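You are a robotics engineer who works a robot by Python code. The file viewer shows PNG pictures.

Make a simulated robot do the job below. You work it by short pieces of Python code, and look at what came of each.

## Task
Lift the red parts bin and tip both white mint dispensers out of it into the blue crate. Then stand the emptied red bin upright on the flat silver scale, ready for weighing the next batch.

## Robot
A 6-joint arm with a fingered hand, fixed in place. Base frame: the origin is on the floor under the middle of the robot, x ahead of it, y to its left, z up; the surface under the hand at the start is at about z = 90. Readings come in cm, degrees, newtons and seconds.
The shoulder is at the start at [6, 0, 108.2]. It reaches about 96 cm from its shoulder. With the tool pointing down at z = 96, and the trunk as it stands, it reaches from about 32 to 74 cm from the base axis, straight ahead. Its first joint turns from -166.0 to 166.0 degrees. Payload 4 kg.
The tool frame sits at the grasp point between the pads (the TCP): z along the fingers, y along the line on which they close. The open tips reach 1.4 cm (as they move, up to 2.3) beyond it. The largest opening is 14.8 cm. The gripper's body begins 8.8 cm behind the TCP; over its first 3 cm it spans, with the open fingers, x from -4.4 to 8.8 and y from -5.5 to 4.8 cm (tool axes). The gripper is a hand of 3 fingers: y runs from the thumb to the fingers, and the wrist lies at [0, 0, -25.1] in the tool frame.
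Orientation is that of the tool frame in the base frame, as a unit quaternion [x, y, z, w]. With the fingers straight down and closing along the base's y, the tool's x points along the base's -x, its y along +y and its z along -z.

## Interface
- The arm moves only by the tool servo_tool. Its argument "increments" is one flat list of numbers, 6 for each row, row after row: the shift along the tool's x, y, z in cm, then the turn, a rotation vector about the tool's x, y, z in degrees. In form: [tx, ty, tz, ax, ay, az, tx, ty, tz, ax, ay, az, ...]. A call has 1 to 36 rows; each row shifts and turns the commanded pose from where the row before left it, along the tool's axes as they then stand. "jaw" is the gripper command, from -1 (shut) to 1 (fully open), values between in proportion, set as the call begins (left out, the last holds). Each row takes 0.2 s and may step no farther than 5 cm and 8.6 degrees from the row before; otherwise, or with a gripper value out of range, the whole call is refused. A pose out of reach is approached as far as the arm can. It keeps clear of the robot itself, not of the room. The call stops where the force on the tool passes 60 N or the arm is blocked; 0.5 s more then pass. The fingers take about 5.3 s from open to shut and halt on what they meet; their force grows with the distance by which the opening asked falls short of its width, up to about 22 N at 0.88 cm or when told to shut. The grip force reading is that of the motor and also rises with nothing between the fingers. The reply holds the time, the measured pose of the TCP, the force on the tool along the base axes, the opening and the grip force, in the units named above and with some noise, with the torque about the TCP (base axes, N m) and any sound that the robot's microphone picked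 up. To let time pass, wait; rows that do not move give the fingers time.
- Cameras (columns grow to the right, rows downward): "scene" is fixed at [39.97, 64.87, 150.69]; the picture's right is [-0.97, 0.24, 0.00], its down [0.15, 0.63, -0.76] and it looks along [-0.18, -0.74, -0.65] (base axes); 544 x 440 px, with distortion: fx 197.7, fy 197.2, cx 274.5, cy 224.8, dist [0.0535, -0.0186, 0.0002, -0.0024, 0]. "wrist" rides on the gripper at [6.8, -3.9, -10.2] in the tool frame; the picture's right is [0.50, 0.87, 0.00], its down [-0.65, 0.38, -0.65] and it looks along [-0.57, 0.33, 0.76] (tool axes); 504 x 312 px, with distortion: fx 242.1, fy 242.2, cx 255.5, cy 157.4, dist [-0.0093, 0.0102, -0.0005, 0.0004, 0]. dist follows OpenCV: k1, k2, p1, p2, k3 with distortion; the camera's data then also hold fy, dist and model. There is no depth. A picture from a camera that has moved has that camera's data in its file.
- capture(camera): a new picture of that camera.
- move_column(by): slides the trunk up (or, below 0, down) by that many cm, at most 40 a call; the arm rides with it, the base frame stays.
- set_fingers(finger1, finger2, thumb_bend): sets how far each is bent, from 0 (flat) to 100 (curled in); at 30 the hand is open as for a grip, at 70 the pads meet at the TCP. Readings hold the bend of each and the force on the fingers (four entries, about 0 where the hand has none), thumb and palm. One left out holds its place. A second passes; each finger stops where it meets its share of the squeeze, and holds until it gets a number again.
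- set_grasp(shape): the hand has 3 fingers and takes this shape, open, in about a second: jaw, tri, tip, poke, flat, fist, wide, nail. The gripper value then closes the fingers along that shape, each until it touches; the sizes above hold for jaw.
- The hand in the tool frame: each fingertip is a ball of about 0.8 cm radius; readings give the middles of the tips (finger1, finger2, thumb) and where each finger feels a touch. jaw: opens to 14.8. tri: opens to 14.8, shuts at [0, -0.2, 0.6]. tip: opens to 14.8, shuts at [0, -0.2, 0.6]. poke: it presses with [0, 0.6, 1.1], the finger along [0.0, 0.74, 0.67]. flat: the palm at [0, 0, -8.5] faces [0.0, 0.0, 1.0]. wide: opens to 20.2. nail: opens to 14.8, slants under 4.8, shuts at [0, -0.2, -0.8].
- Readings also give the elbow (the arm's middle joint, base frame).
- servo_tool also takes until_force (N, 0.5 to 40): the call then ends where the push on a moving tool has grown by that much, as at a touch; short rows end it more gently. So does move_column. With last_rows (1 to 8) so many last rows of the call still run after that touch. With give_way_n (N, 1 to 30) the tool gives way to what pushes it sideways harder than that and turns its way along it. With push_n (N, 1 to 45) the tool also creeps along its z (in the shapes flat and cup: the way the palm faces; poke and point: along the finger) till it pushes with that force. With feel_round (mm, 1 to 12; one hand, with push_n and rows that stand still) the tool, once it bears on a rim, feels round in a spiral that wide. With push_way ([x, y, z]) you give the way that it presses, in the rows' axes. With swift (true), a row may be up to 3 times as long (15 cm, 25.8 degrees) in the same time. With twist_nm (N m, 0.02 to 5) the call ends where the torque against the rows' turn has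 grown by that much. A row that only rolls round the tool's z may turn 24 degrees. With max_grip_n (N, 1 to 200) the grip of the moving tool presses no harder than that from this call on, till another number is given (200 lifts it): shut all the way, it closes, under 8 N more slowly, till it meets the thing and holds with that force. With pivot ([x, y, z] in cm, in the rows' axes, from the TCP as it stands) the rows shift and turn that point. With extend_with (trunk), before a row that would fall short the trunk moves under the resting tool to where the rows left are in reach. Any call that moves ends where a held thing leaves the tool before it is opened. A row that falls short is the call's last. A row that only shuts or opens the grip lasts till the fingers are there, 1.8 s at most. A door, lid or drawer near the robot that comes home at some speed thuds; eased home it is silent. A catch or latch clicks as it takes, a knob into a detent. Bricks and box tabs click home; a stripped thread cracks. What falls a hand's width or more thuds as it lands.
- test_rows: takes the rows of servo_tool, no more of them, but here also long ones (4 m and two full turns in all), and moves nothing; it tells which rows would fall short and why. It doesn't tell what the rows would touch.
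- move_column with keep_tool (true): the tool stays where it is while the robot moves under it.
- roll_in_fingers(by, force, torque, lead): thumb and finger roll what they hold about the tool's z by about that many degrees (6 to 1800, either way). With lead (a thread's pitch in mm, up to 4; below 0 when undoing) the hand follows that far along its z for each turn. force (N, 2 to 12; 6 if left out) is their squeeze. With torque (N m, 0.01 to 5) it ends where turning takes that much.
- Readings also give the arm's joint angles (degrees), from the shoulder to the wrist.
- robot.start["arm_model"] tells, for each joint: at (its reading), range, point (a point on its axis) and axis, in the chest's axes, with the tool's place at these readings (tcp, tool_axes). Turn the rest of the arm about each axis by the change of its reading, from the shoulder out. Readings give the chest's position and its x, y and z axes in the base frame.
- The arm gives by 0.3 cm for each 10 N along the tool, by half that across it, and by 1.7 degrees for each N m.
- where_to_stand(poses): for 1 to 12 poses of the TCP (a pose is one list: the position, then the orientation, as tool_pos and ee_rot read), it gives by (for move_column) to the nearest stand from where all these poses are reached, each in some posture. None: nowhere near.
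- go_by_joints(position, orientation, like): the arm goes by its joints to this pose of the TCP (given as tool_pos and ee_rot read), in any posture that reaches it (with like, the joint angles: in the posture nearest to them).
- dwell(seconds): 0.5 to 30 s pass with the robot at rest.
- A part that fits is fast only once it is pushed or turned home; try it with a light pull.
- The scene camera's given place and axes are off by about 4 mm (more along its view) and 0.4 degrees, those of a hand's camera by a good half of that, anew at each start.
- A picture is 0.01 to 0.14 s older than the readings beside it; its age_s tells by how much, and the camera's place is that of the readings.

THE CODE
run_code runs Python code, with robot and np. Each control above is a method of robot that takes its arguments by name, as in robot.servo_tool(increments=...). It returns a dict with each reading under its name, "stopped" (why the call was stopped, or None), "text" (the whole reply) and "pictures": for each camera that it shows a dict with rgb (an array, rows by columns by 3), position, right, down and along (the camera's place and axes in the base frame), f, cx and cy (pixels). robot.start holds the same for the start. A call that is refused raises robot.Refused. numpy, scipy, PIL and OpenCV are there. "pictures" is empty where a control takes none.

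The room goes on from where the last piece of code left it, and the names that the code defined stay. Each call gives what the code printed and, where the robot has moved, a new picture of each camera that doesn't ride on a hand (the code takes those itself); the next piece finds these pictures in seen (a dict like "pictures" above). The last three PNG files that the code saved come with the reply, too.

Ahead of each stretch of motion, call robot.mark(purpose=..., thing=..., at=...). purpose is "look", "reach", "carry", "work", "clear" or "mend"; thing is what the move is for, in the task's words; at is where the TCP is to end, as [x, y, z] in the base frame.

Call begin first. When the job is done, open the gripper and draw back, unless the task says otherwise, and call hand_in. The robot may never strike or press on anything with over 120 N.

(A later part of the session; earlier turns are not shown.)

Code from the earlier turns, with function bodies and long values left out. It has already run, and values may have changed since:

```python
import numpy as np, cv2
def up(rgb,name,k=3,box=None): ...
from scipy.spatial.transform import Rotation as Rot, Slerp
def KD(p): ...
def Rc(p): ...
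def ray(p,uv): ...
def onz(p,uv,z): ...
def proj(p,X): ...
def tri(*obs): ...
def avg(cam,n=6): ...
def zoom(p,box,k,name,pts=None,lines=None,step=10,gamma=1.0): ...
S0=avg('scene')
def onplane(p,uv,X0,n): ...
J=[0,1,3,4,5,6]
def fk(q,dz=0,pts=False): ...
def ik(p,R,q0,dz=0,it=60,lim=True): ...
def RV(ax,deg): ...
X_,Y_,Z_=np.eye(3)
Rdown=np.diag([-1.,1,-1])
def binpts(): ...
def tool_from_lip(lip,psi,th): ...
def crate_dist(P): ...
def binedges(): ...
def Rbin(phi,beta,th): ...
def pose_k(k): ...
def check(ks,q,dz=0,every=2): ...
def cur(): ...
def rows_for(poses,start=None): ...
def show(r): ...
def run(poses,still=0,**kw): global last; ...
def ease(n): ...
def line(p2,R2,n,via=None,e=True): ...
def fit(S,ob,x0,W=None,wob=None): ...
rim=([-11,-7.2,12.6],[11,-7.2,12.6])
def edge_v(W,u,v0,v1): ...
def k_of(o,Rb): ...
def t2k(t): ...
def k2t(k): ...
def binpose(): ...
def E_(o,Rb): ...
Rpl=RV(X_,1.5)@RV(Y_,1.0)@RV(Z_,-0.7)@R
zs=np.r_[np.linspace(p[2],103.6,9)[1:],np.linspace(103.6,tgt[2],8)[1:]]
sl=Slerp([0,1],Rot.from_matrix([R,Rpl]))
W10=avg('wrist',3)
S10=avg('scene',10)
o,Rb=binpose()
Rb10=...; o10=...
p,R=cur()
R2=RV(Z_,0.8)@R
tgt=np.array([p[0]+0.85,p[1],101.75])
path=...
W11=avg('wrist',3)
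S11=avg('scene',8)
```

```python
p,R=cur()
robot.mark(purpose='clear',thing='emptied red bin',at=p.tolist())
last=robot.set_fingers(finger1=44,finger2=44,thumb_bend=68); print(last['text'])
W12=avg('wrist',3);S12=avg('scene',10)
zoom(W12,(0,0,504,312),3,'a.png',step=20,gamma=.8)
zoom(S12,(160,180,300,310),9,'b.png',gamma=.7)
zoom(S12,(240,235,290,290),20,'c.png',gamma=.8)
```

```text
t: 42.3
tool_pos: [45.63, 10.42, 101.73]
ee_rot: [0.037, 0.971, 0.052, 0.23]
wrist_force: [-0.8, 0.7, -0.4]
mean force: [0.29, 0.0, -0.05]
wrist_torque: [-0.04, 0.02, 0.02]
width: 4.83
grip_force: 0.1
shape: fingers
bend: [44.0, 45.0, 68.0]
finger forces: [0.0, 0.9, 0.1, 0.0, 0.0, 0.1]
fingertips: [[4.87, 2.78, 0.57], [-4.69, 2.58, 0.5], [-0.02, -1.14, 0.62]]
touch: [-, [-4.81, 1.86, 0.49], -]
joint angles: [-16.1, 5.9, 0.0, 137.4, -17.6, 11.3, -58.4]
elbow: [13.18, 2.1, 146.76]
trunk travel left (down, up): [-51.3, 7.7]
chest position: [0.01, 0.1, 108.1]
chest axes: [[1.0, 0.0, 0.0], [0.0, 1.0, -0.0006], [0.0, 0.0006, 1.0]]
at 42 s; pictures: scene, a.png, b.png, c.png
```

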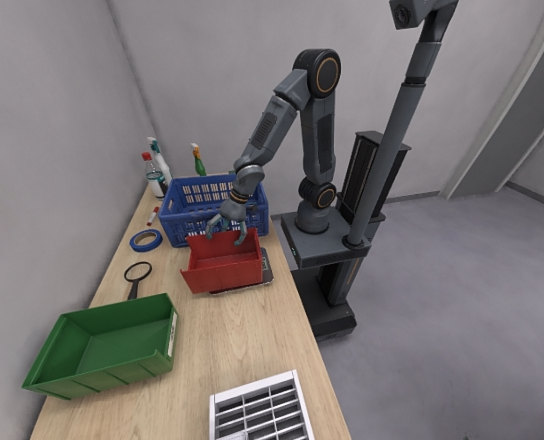

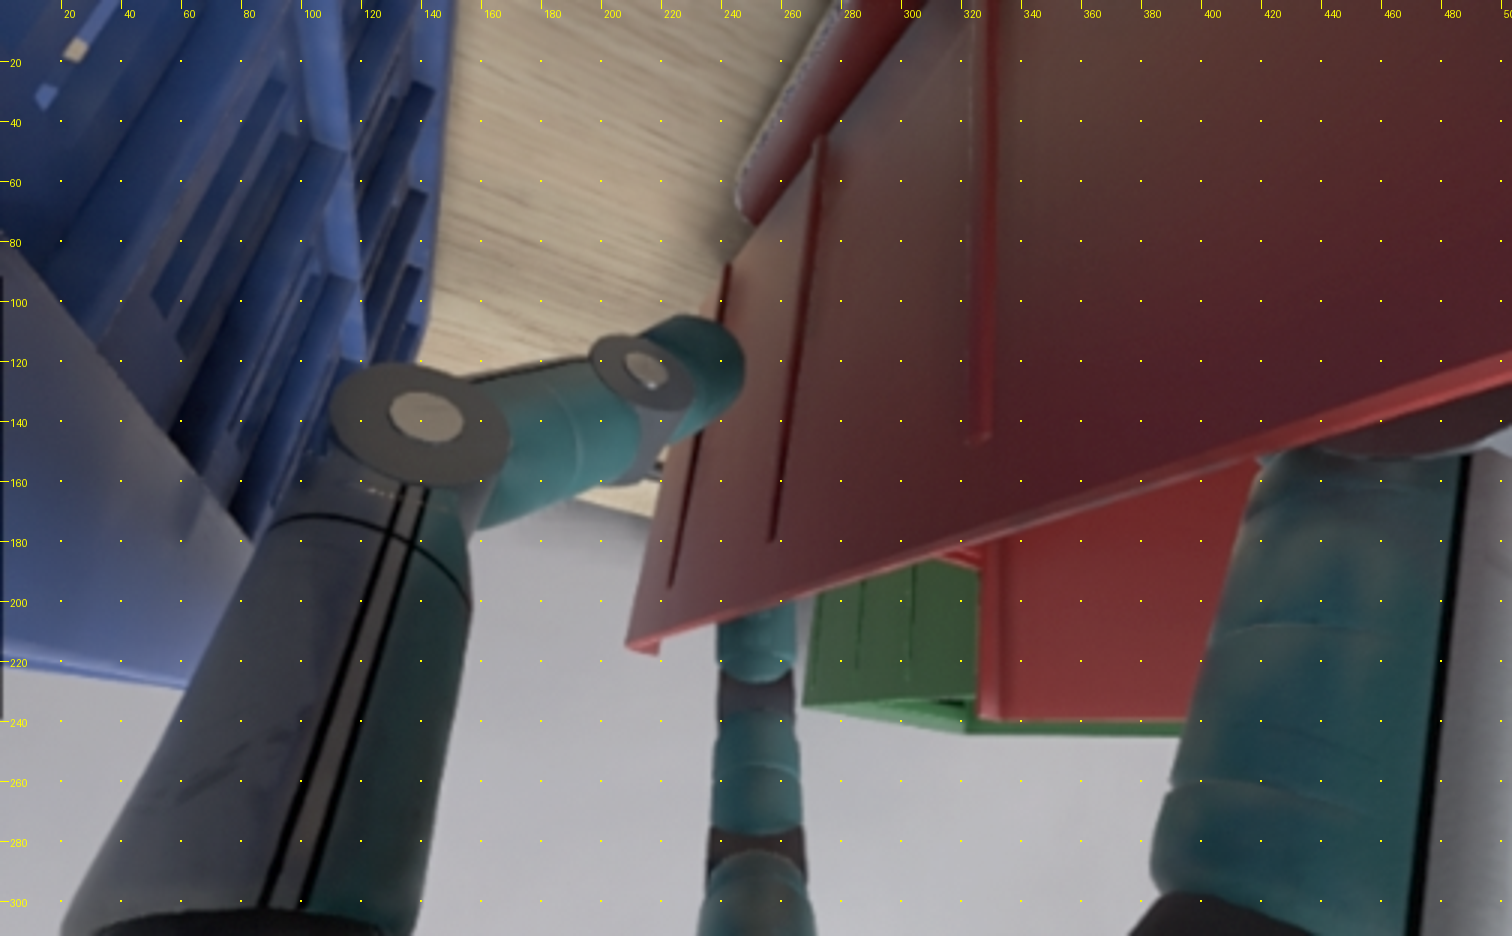

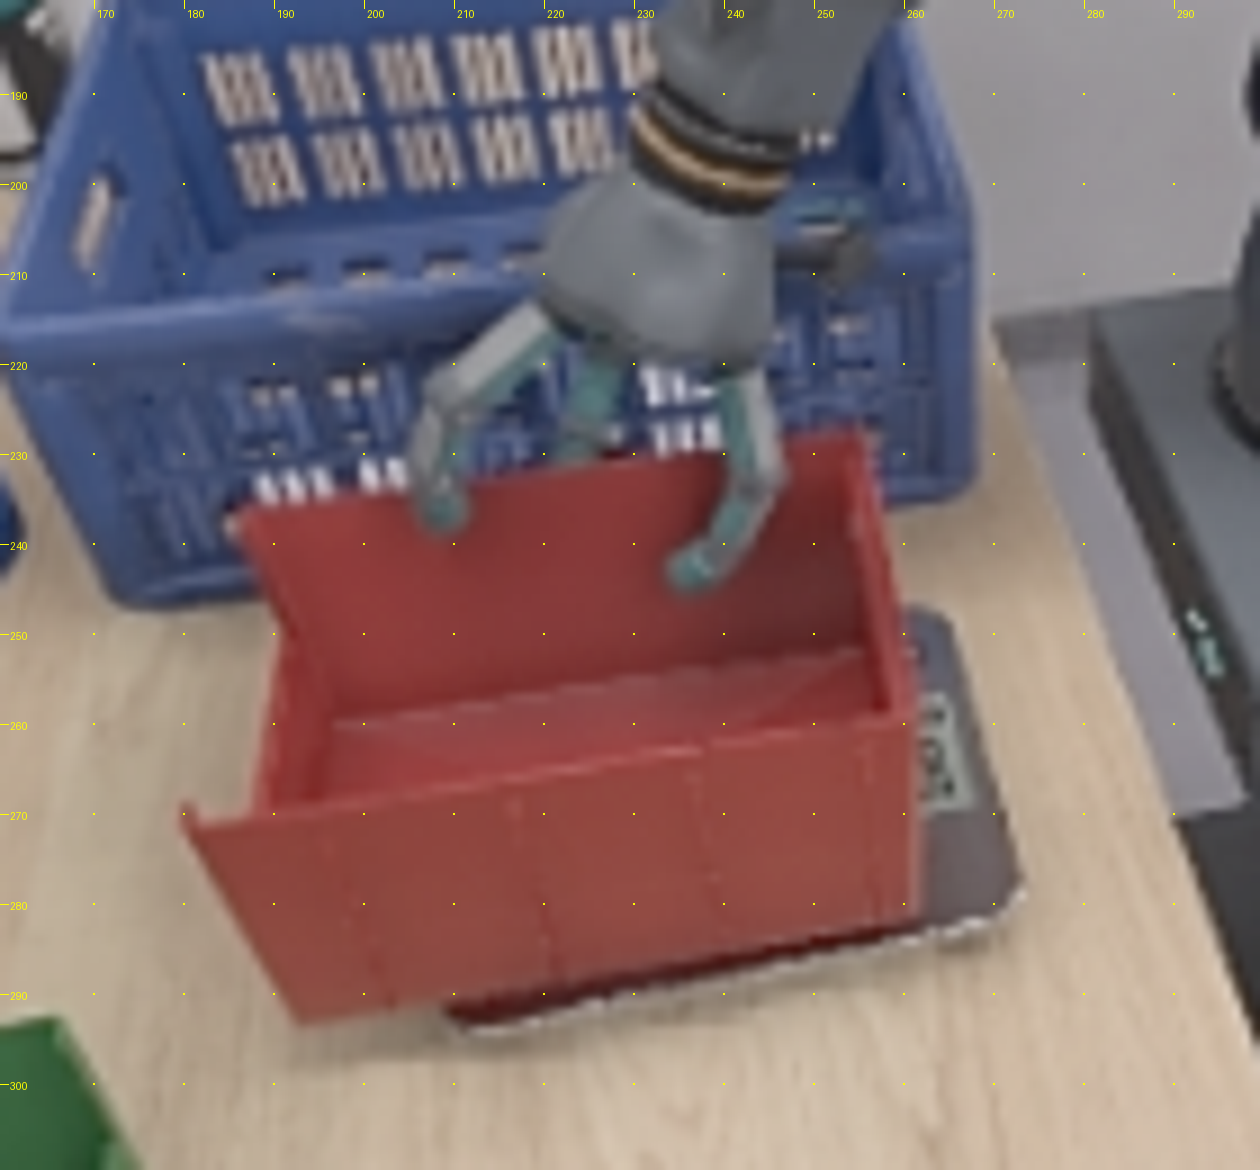

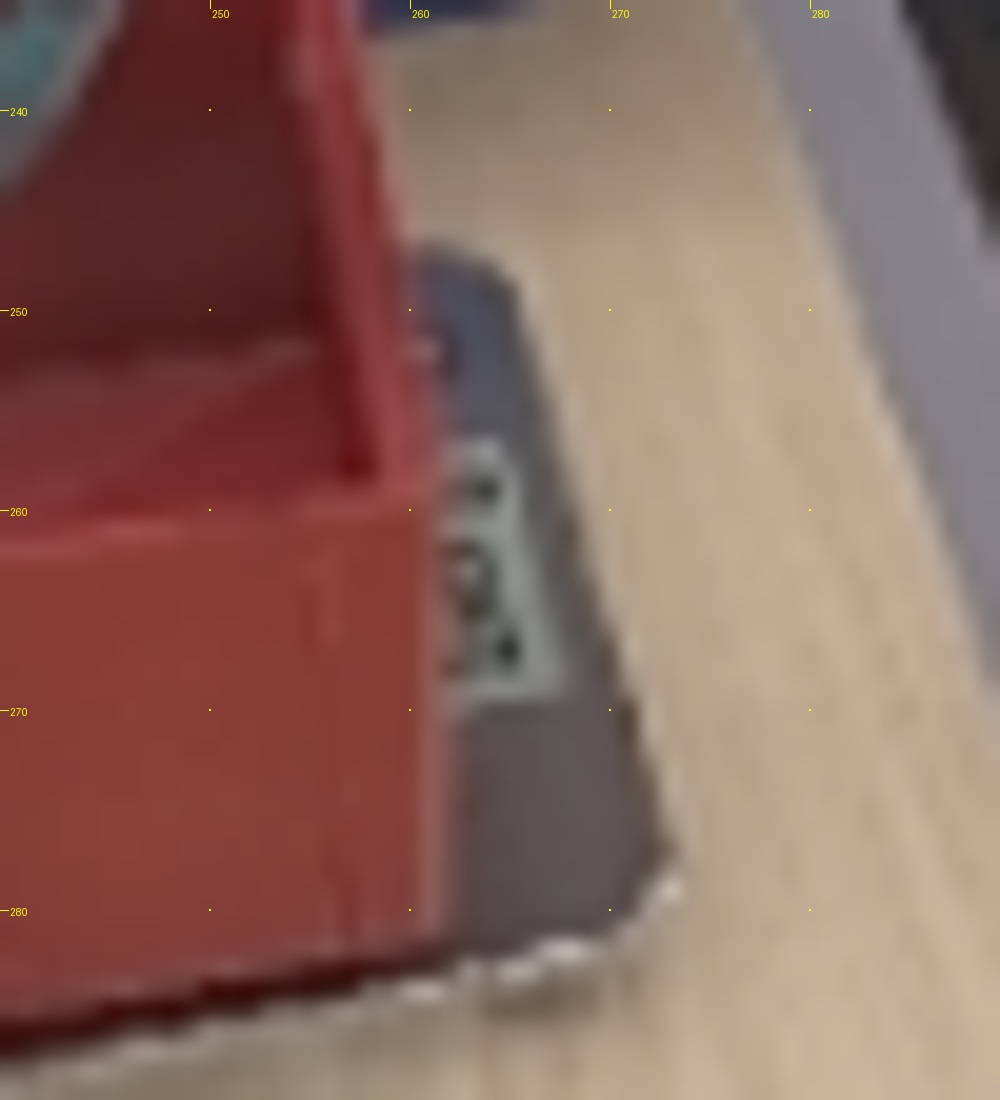

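```python
def wcam(p,R):
    c=dict(W12); c['position']=p+R@[6.8,-3.9,-10.2]; c['right']=R@[.5,.866,0]; c['down']=R@[-.655,.378,-.654]; c['along']=R@[-.566,.327,.757]; return c
Pe=np.array([30,3,126.]); Re=RV(Y_,12)@RV(Z_,-12)@Rdown
print(proj(wcam(Pe,Re),[[32.5,18,92],[39,-2,92],[57,-2,92],[45,24,92],[55,24,92]]),wcam(Pe,Re)['position'])
p,R=cur(); up1=p+[-1,1.2,8.5]
path1=[(p+[0,0.5,0.1],R),(p+[0,1.0,0.6],R),(p+[0,1.2,1.8],R),(p+[-.1,1.2,3.6],R),(p+[-.4,1.2,6],R),(up1,R)]
q=np.array(last['joint angles']); sl=Slerp([0,1],Rot.from_matrix([R,Re])); via=np.array([42,11,123])
path2=[((1-s)**2*up1+2*s*(1-s)*via+s*s*Pe,sl(s).as_matrix()) for s in ease(14)]
for pp,RR in path1+path2:
    q,e=ik(pp,RR,q); print(q[J].round(0),round(e,3))
tr=robot.test_rows(increments=[float(x) for x in rows_for(path1+path2).ravel()])['text']; print(tr)
assert 'every row is in reach' in tr
robot.mark(purpose='clear',thing='emptied red bin',at=Pe.tolist())
run(path1); assert last['stopped'] is None
run(path2,jaw=1)
W13=avg('wrist',8);S13=avg('scene',8)
zoom(W13,(0,0,504,312),3,'a.png',step=40,gamma=.8)
zoom(S13,(140,160,300,310),8,'b.png',gamma=.7)
zoom(S13,(240,235,290,290),20,'c.png',gamma=.8)
```

```text
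[[314.23  96.02]
 [203.99  98.72]
 [187.23 175.87]
 [315.45 157.8 ]
 [298.15 192.85]] [ 24.82   0.6  137.53]
[-17.   6. 137. -21.  12. -54.] 0.0
[-18.   6. 136. -22.  13. -53.] 0.0
[-19.   4. 135. -20.  16. -57.] 0.0
[-19.   2. 134. -18.  20. -61.] 0.0
[-19.  -1. 131. -17.  26. -65.] 0.0
[-19.  -4. 129. -17.  32. -68.] 0.0
[-19.  -4. 128. -17.  34. -69.] 0.0
[-19.  -4. 126. -17.  39. -71.] 0.0
[-19.  -5. 123. -17.  46. -75.] 0.0
[-18.  -5. 119. -18.  55. -78.] 0.0
[-18.  -5. 114. -20.  65. -82.] 0.0
[-17.  -5. 110. -22.  75. -86.] 0.0
[-15.  -5. 106. -25.  85. -91.] 0.0
[-14.  -6. 103. -28.  94. -95.] 0.0
[ -12.   -6.  101.  -31.  103. -100.] 0.0
[ -11.   -6.  100.  -34.  110. -104.] 0.0
[  -9.   -7.  100.  -37.  116. -109.] 0.0
[  -7.   -8.  100.  -40.  121. -112.] 0.0
[  -6.   -8.  100.  -42.  124. -115.] 0.0
[  -6.   -8.  100.  -43.  125. -116.] 0.0
every row is in reach
fingertips at the last pose, as now bent (base frame): [[25.7, 6.6, 126.3], [34.9, 4.4, 124.5], [29.6, 1.7, 125.5]]
rows 6 max 2.57 0.0
t: 44.2
tool_pos: [44.36, 11.55, 110.13]
ee_rot: [0.037, 0.971, 0.054, 0.231]
wrist_force: [-0.1, 0.3, 0.1]
wrist_torque: [0.0, 0.0, -0.03]
width: 4.83
grip_force: 0.0
shape: fingers
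bend: [44.0, 44.0, 68.0]
finger forces: [0.1, 0.1, 0.0, 0.0, 0.0, 0.0]
fingertips: [[4.87, 2.78, 0.57], [-4.85, 2.76, 0.53], [-0.02, -1.14, 0.62]]
joint angles: [-19.2, -3.9, 0.0, 129.4, -16.6, 32.0, -67.9]
elbow: [7.11, 0.65, 147.74]
joints allow a turn about the tool's z of: [240.0, -100.0]
trunk travel left (down, up): [-51.3, 7.7]
chest position: [-0.03, 0.06, 108.19]
chest axes: [[1.0, 0.0, 0.0001], [0.0, 1.0, -0.0005], [-0.0001, 0.0005, 1.0]]
rows 14 max 2.49 4.25
t: 47.4
tool_pos: [30.3, 3.04, 126.25]
ee_rot: [0.102, 0.989, -0.013, -0.105]
wrist_force: [-0.6, 0.0, 0.0]
wrist_torque: [-0.01, -0.01, 0.0]
width: 14.71
grip_force: 0.0
shape: jaw
bend: [30.0, 30.0, 30.0]
finger forces: [0.1, 0.1, 0.0, 0.1, 0.0, 0.1]
fingertips: [[7.22, 4.06, 0.64], [-7.1, 4.02, 0.57], [0.07, -8.17, 0.64]]
joint angles: [-6.0, -7.8, 0.0, 98.8, -43.6, 126.1, -116.6]
elbow: [4.26, -0.06, 147.3]
joints allow a turn about the tool's z of: [280.0, -50.0]
trunk travel left (down, up): [-51.3, 7.7]
chest position: [-0.04, 0.05, 108.19]
chest axes: [[1.0, 0.0, 0.0002], [0.0, 1.0, -0.0004], [-0.0002, 0.0004, 1.0]]
at 47 s; pictures: scene, a.png, b.png, c.png
```

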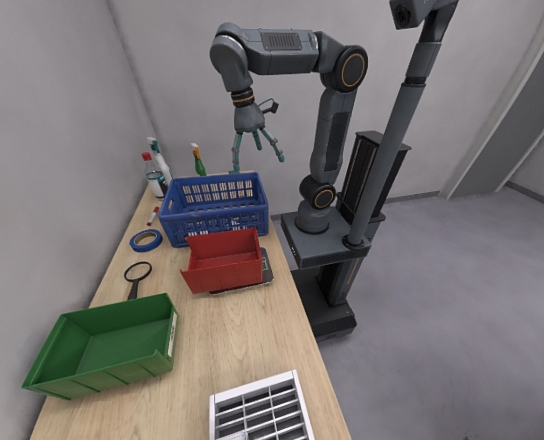

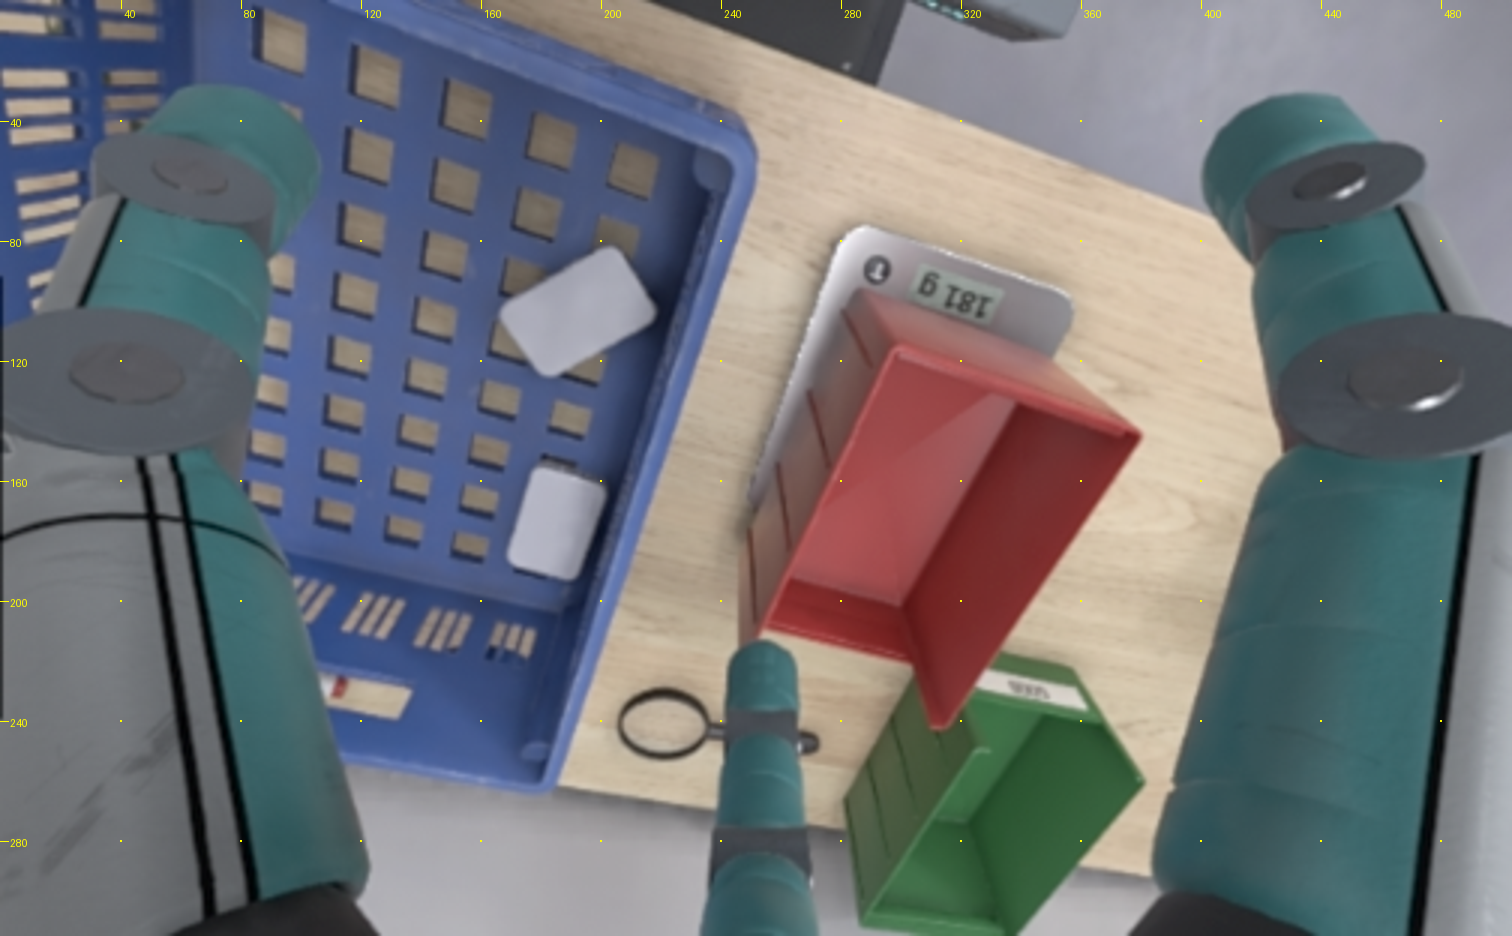

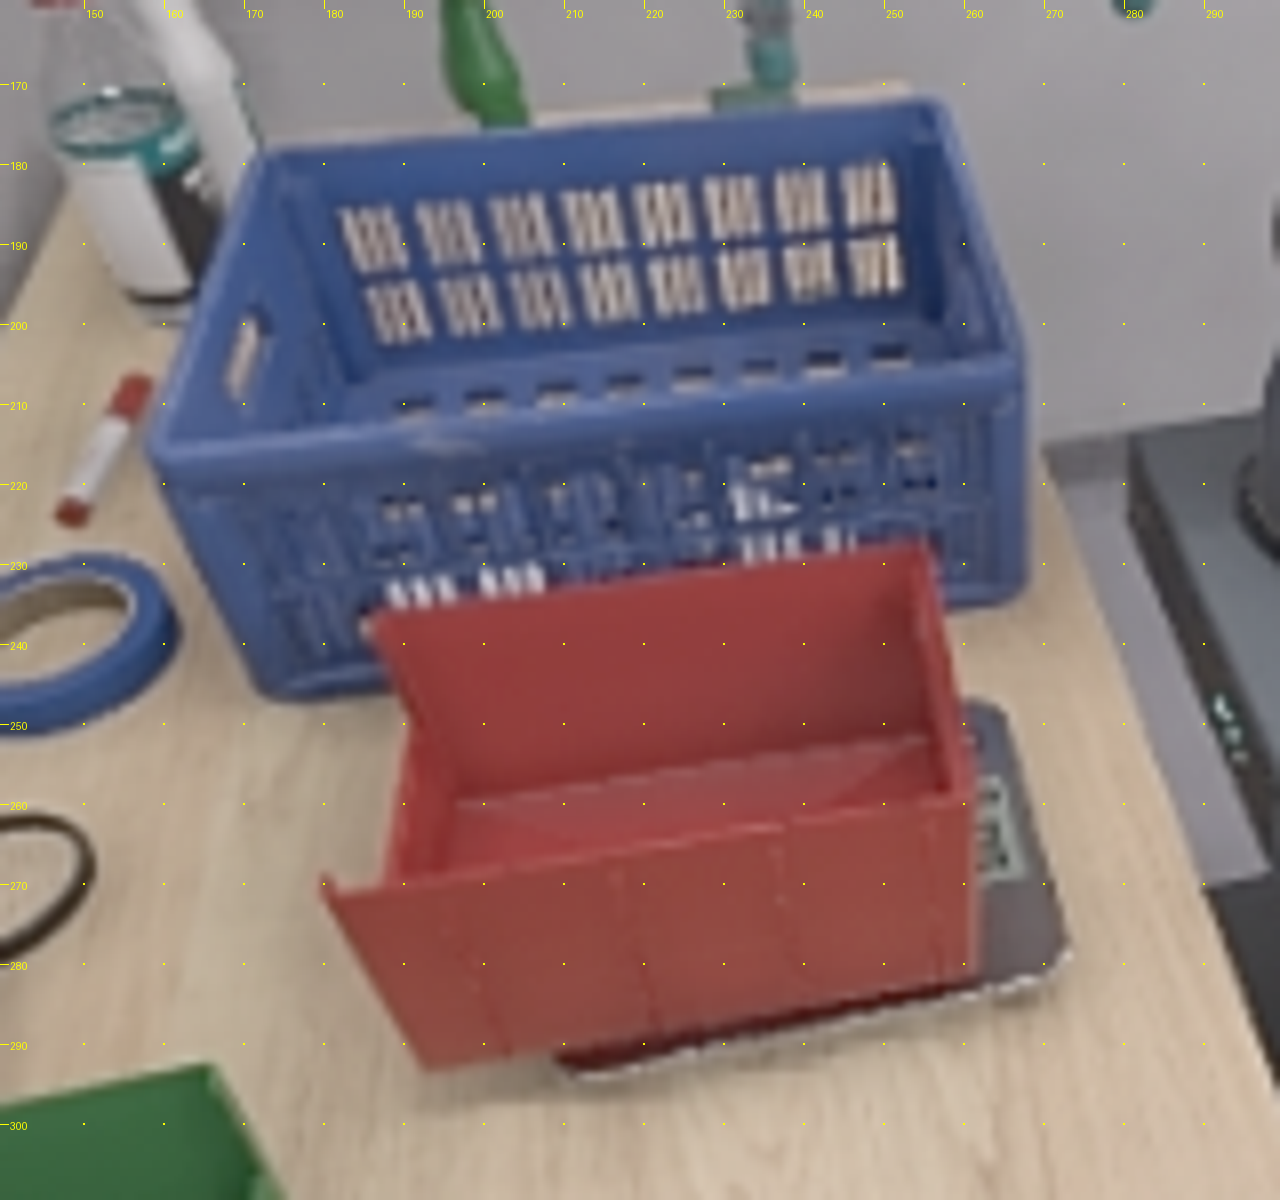

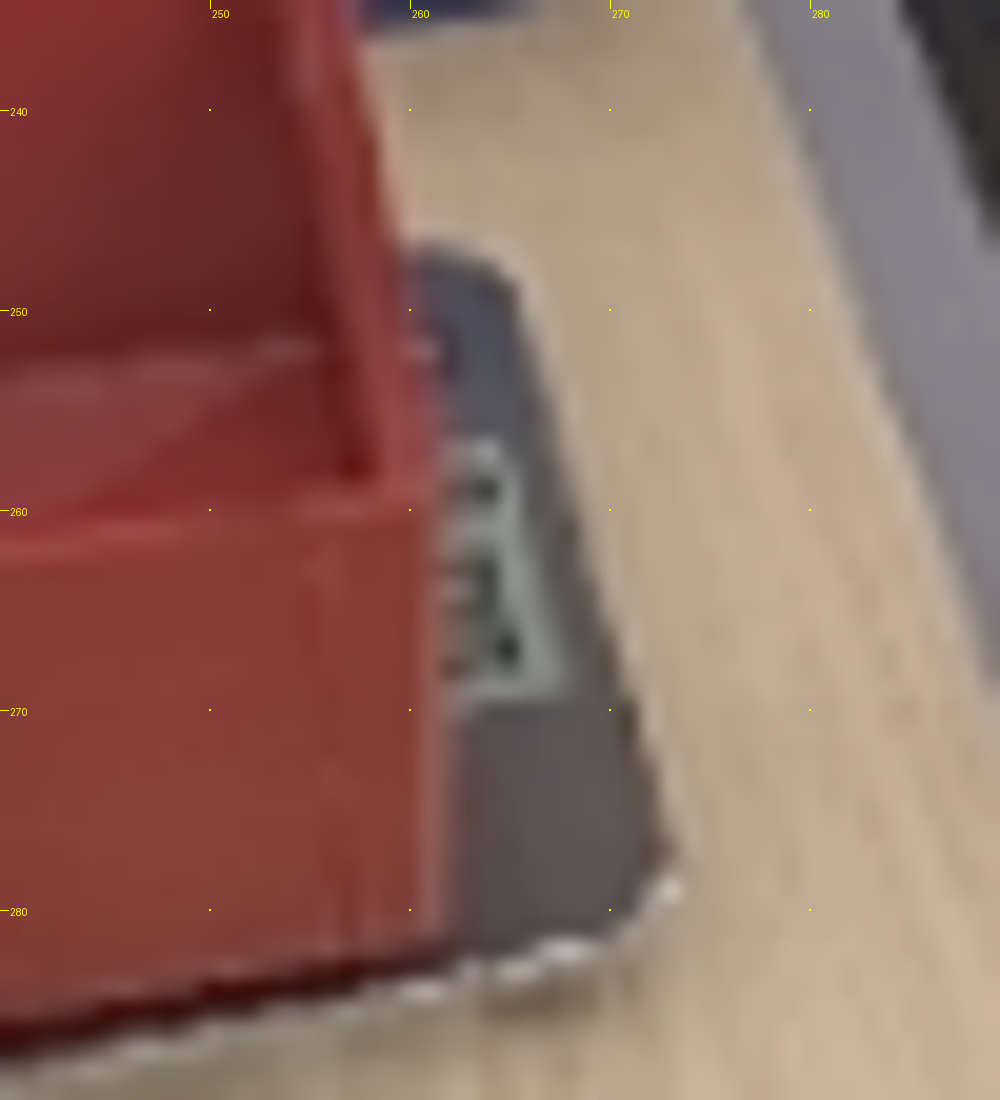

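Request:
hand_in()

```text
Handed in.
```

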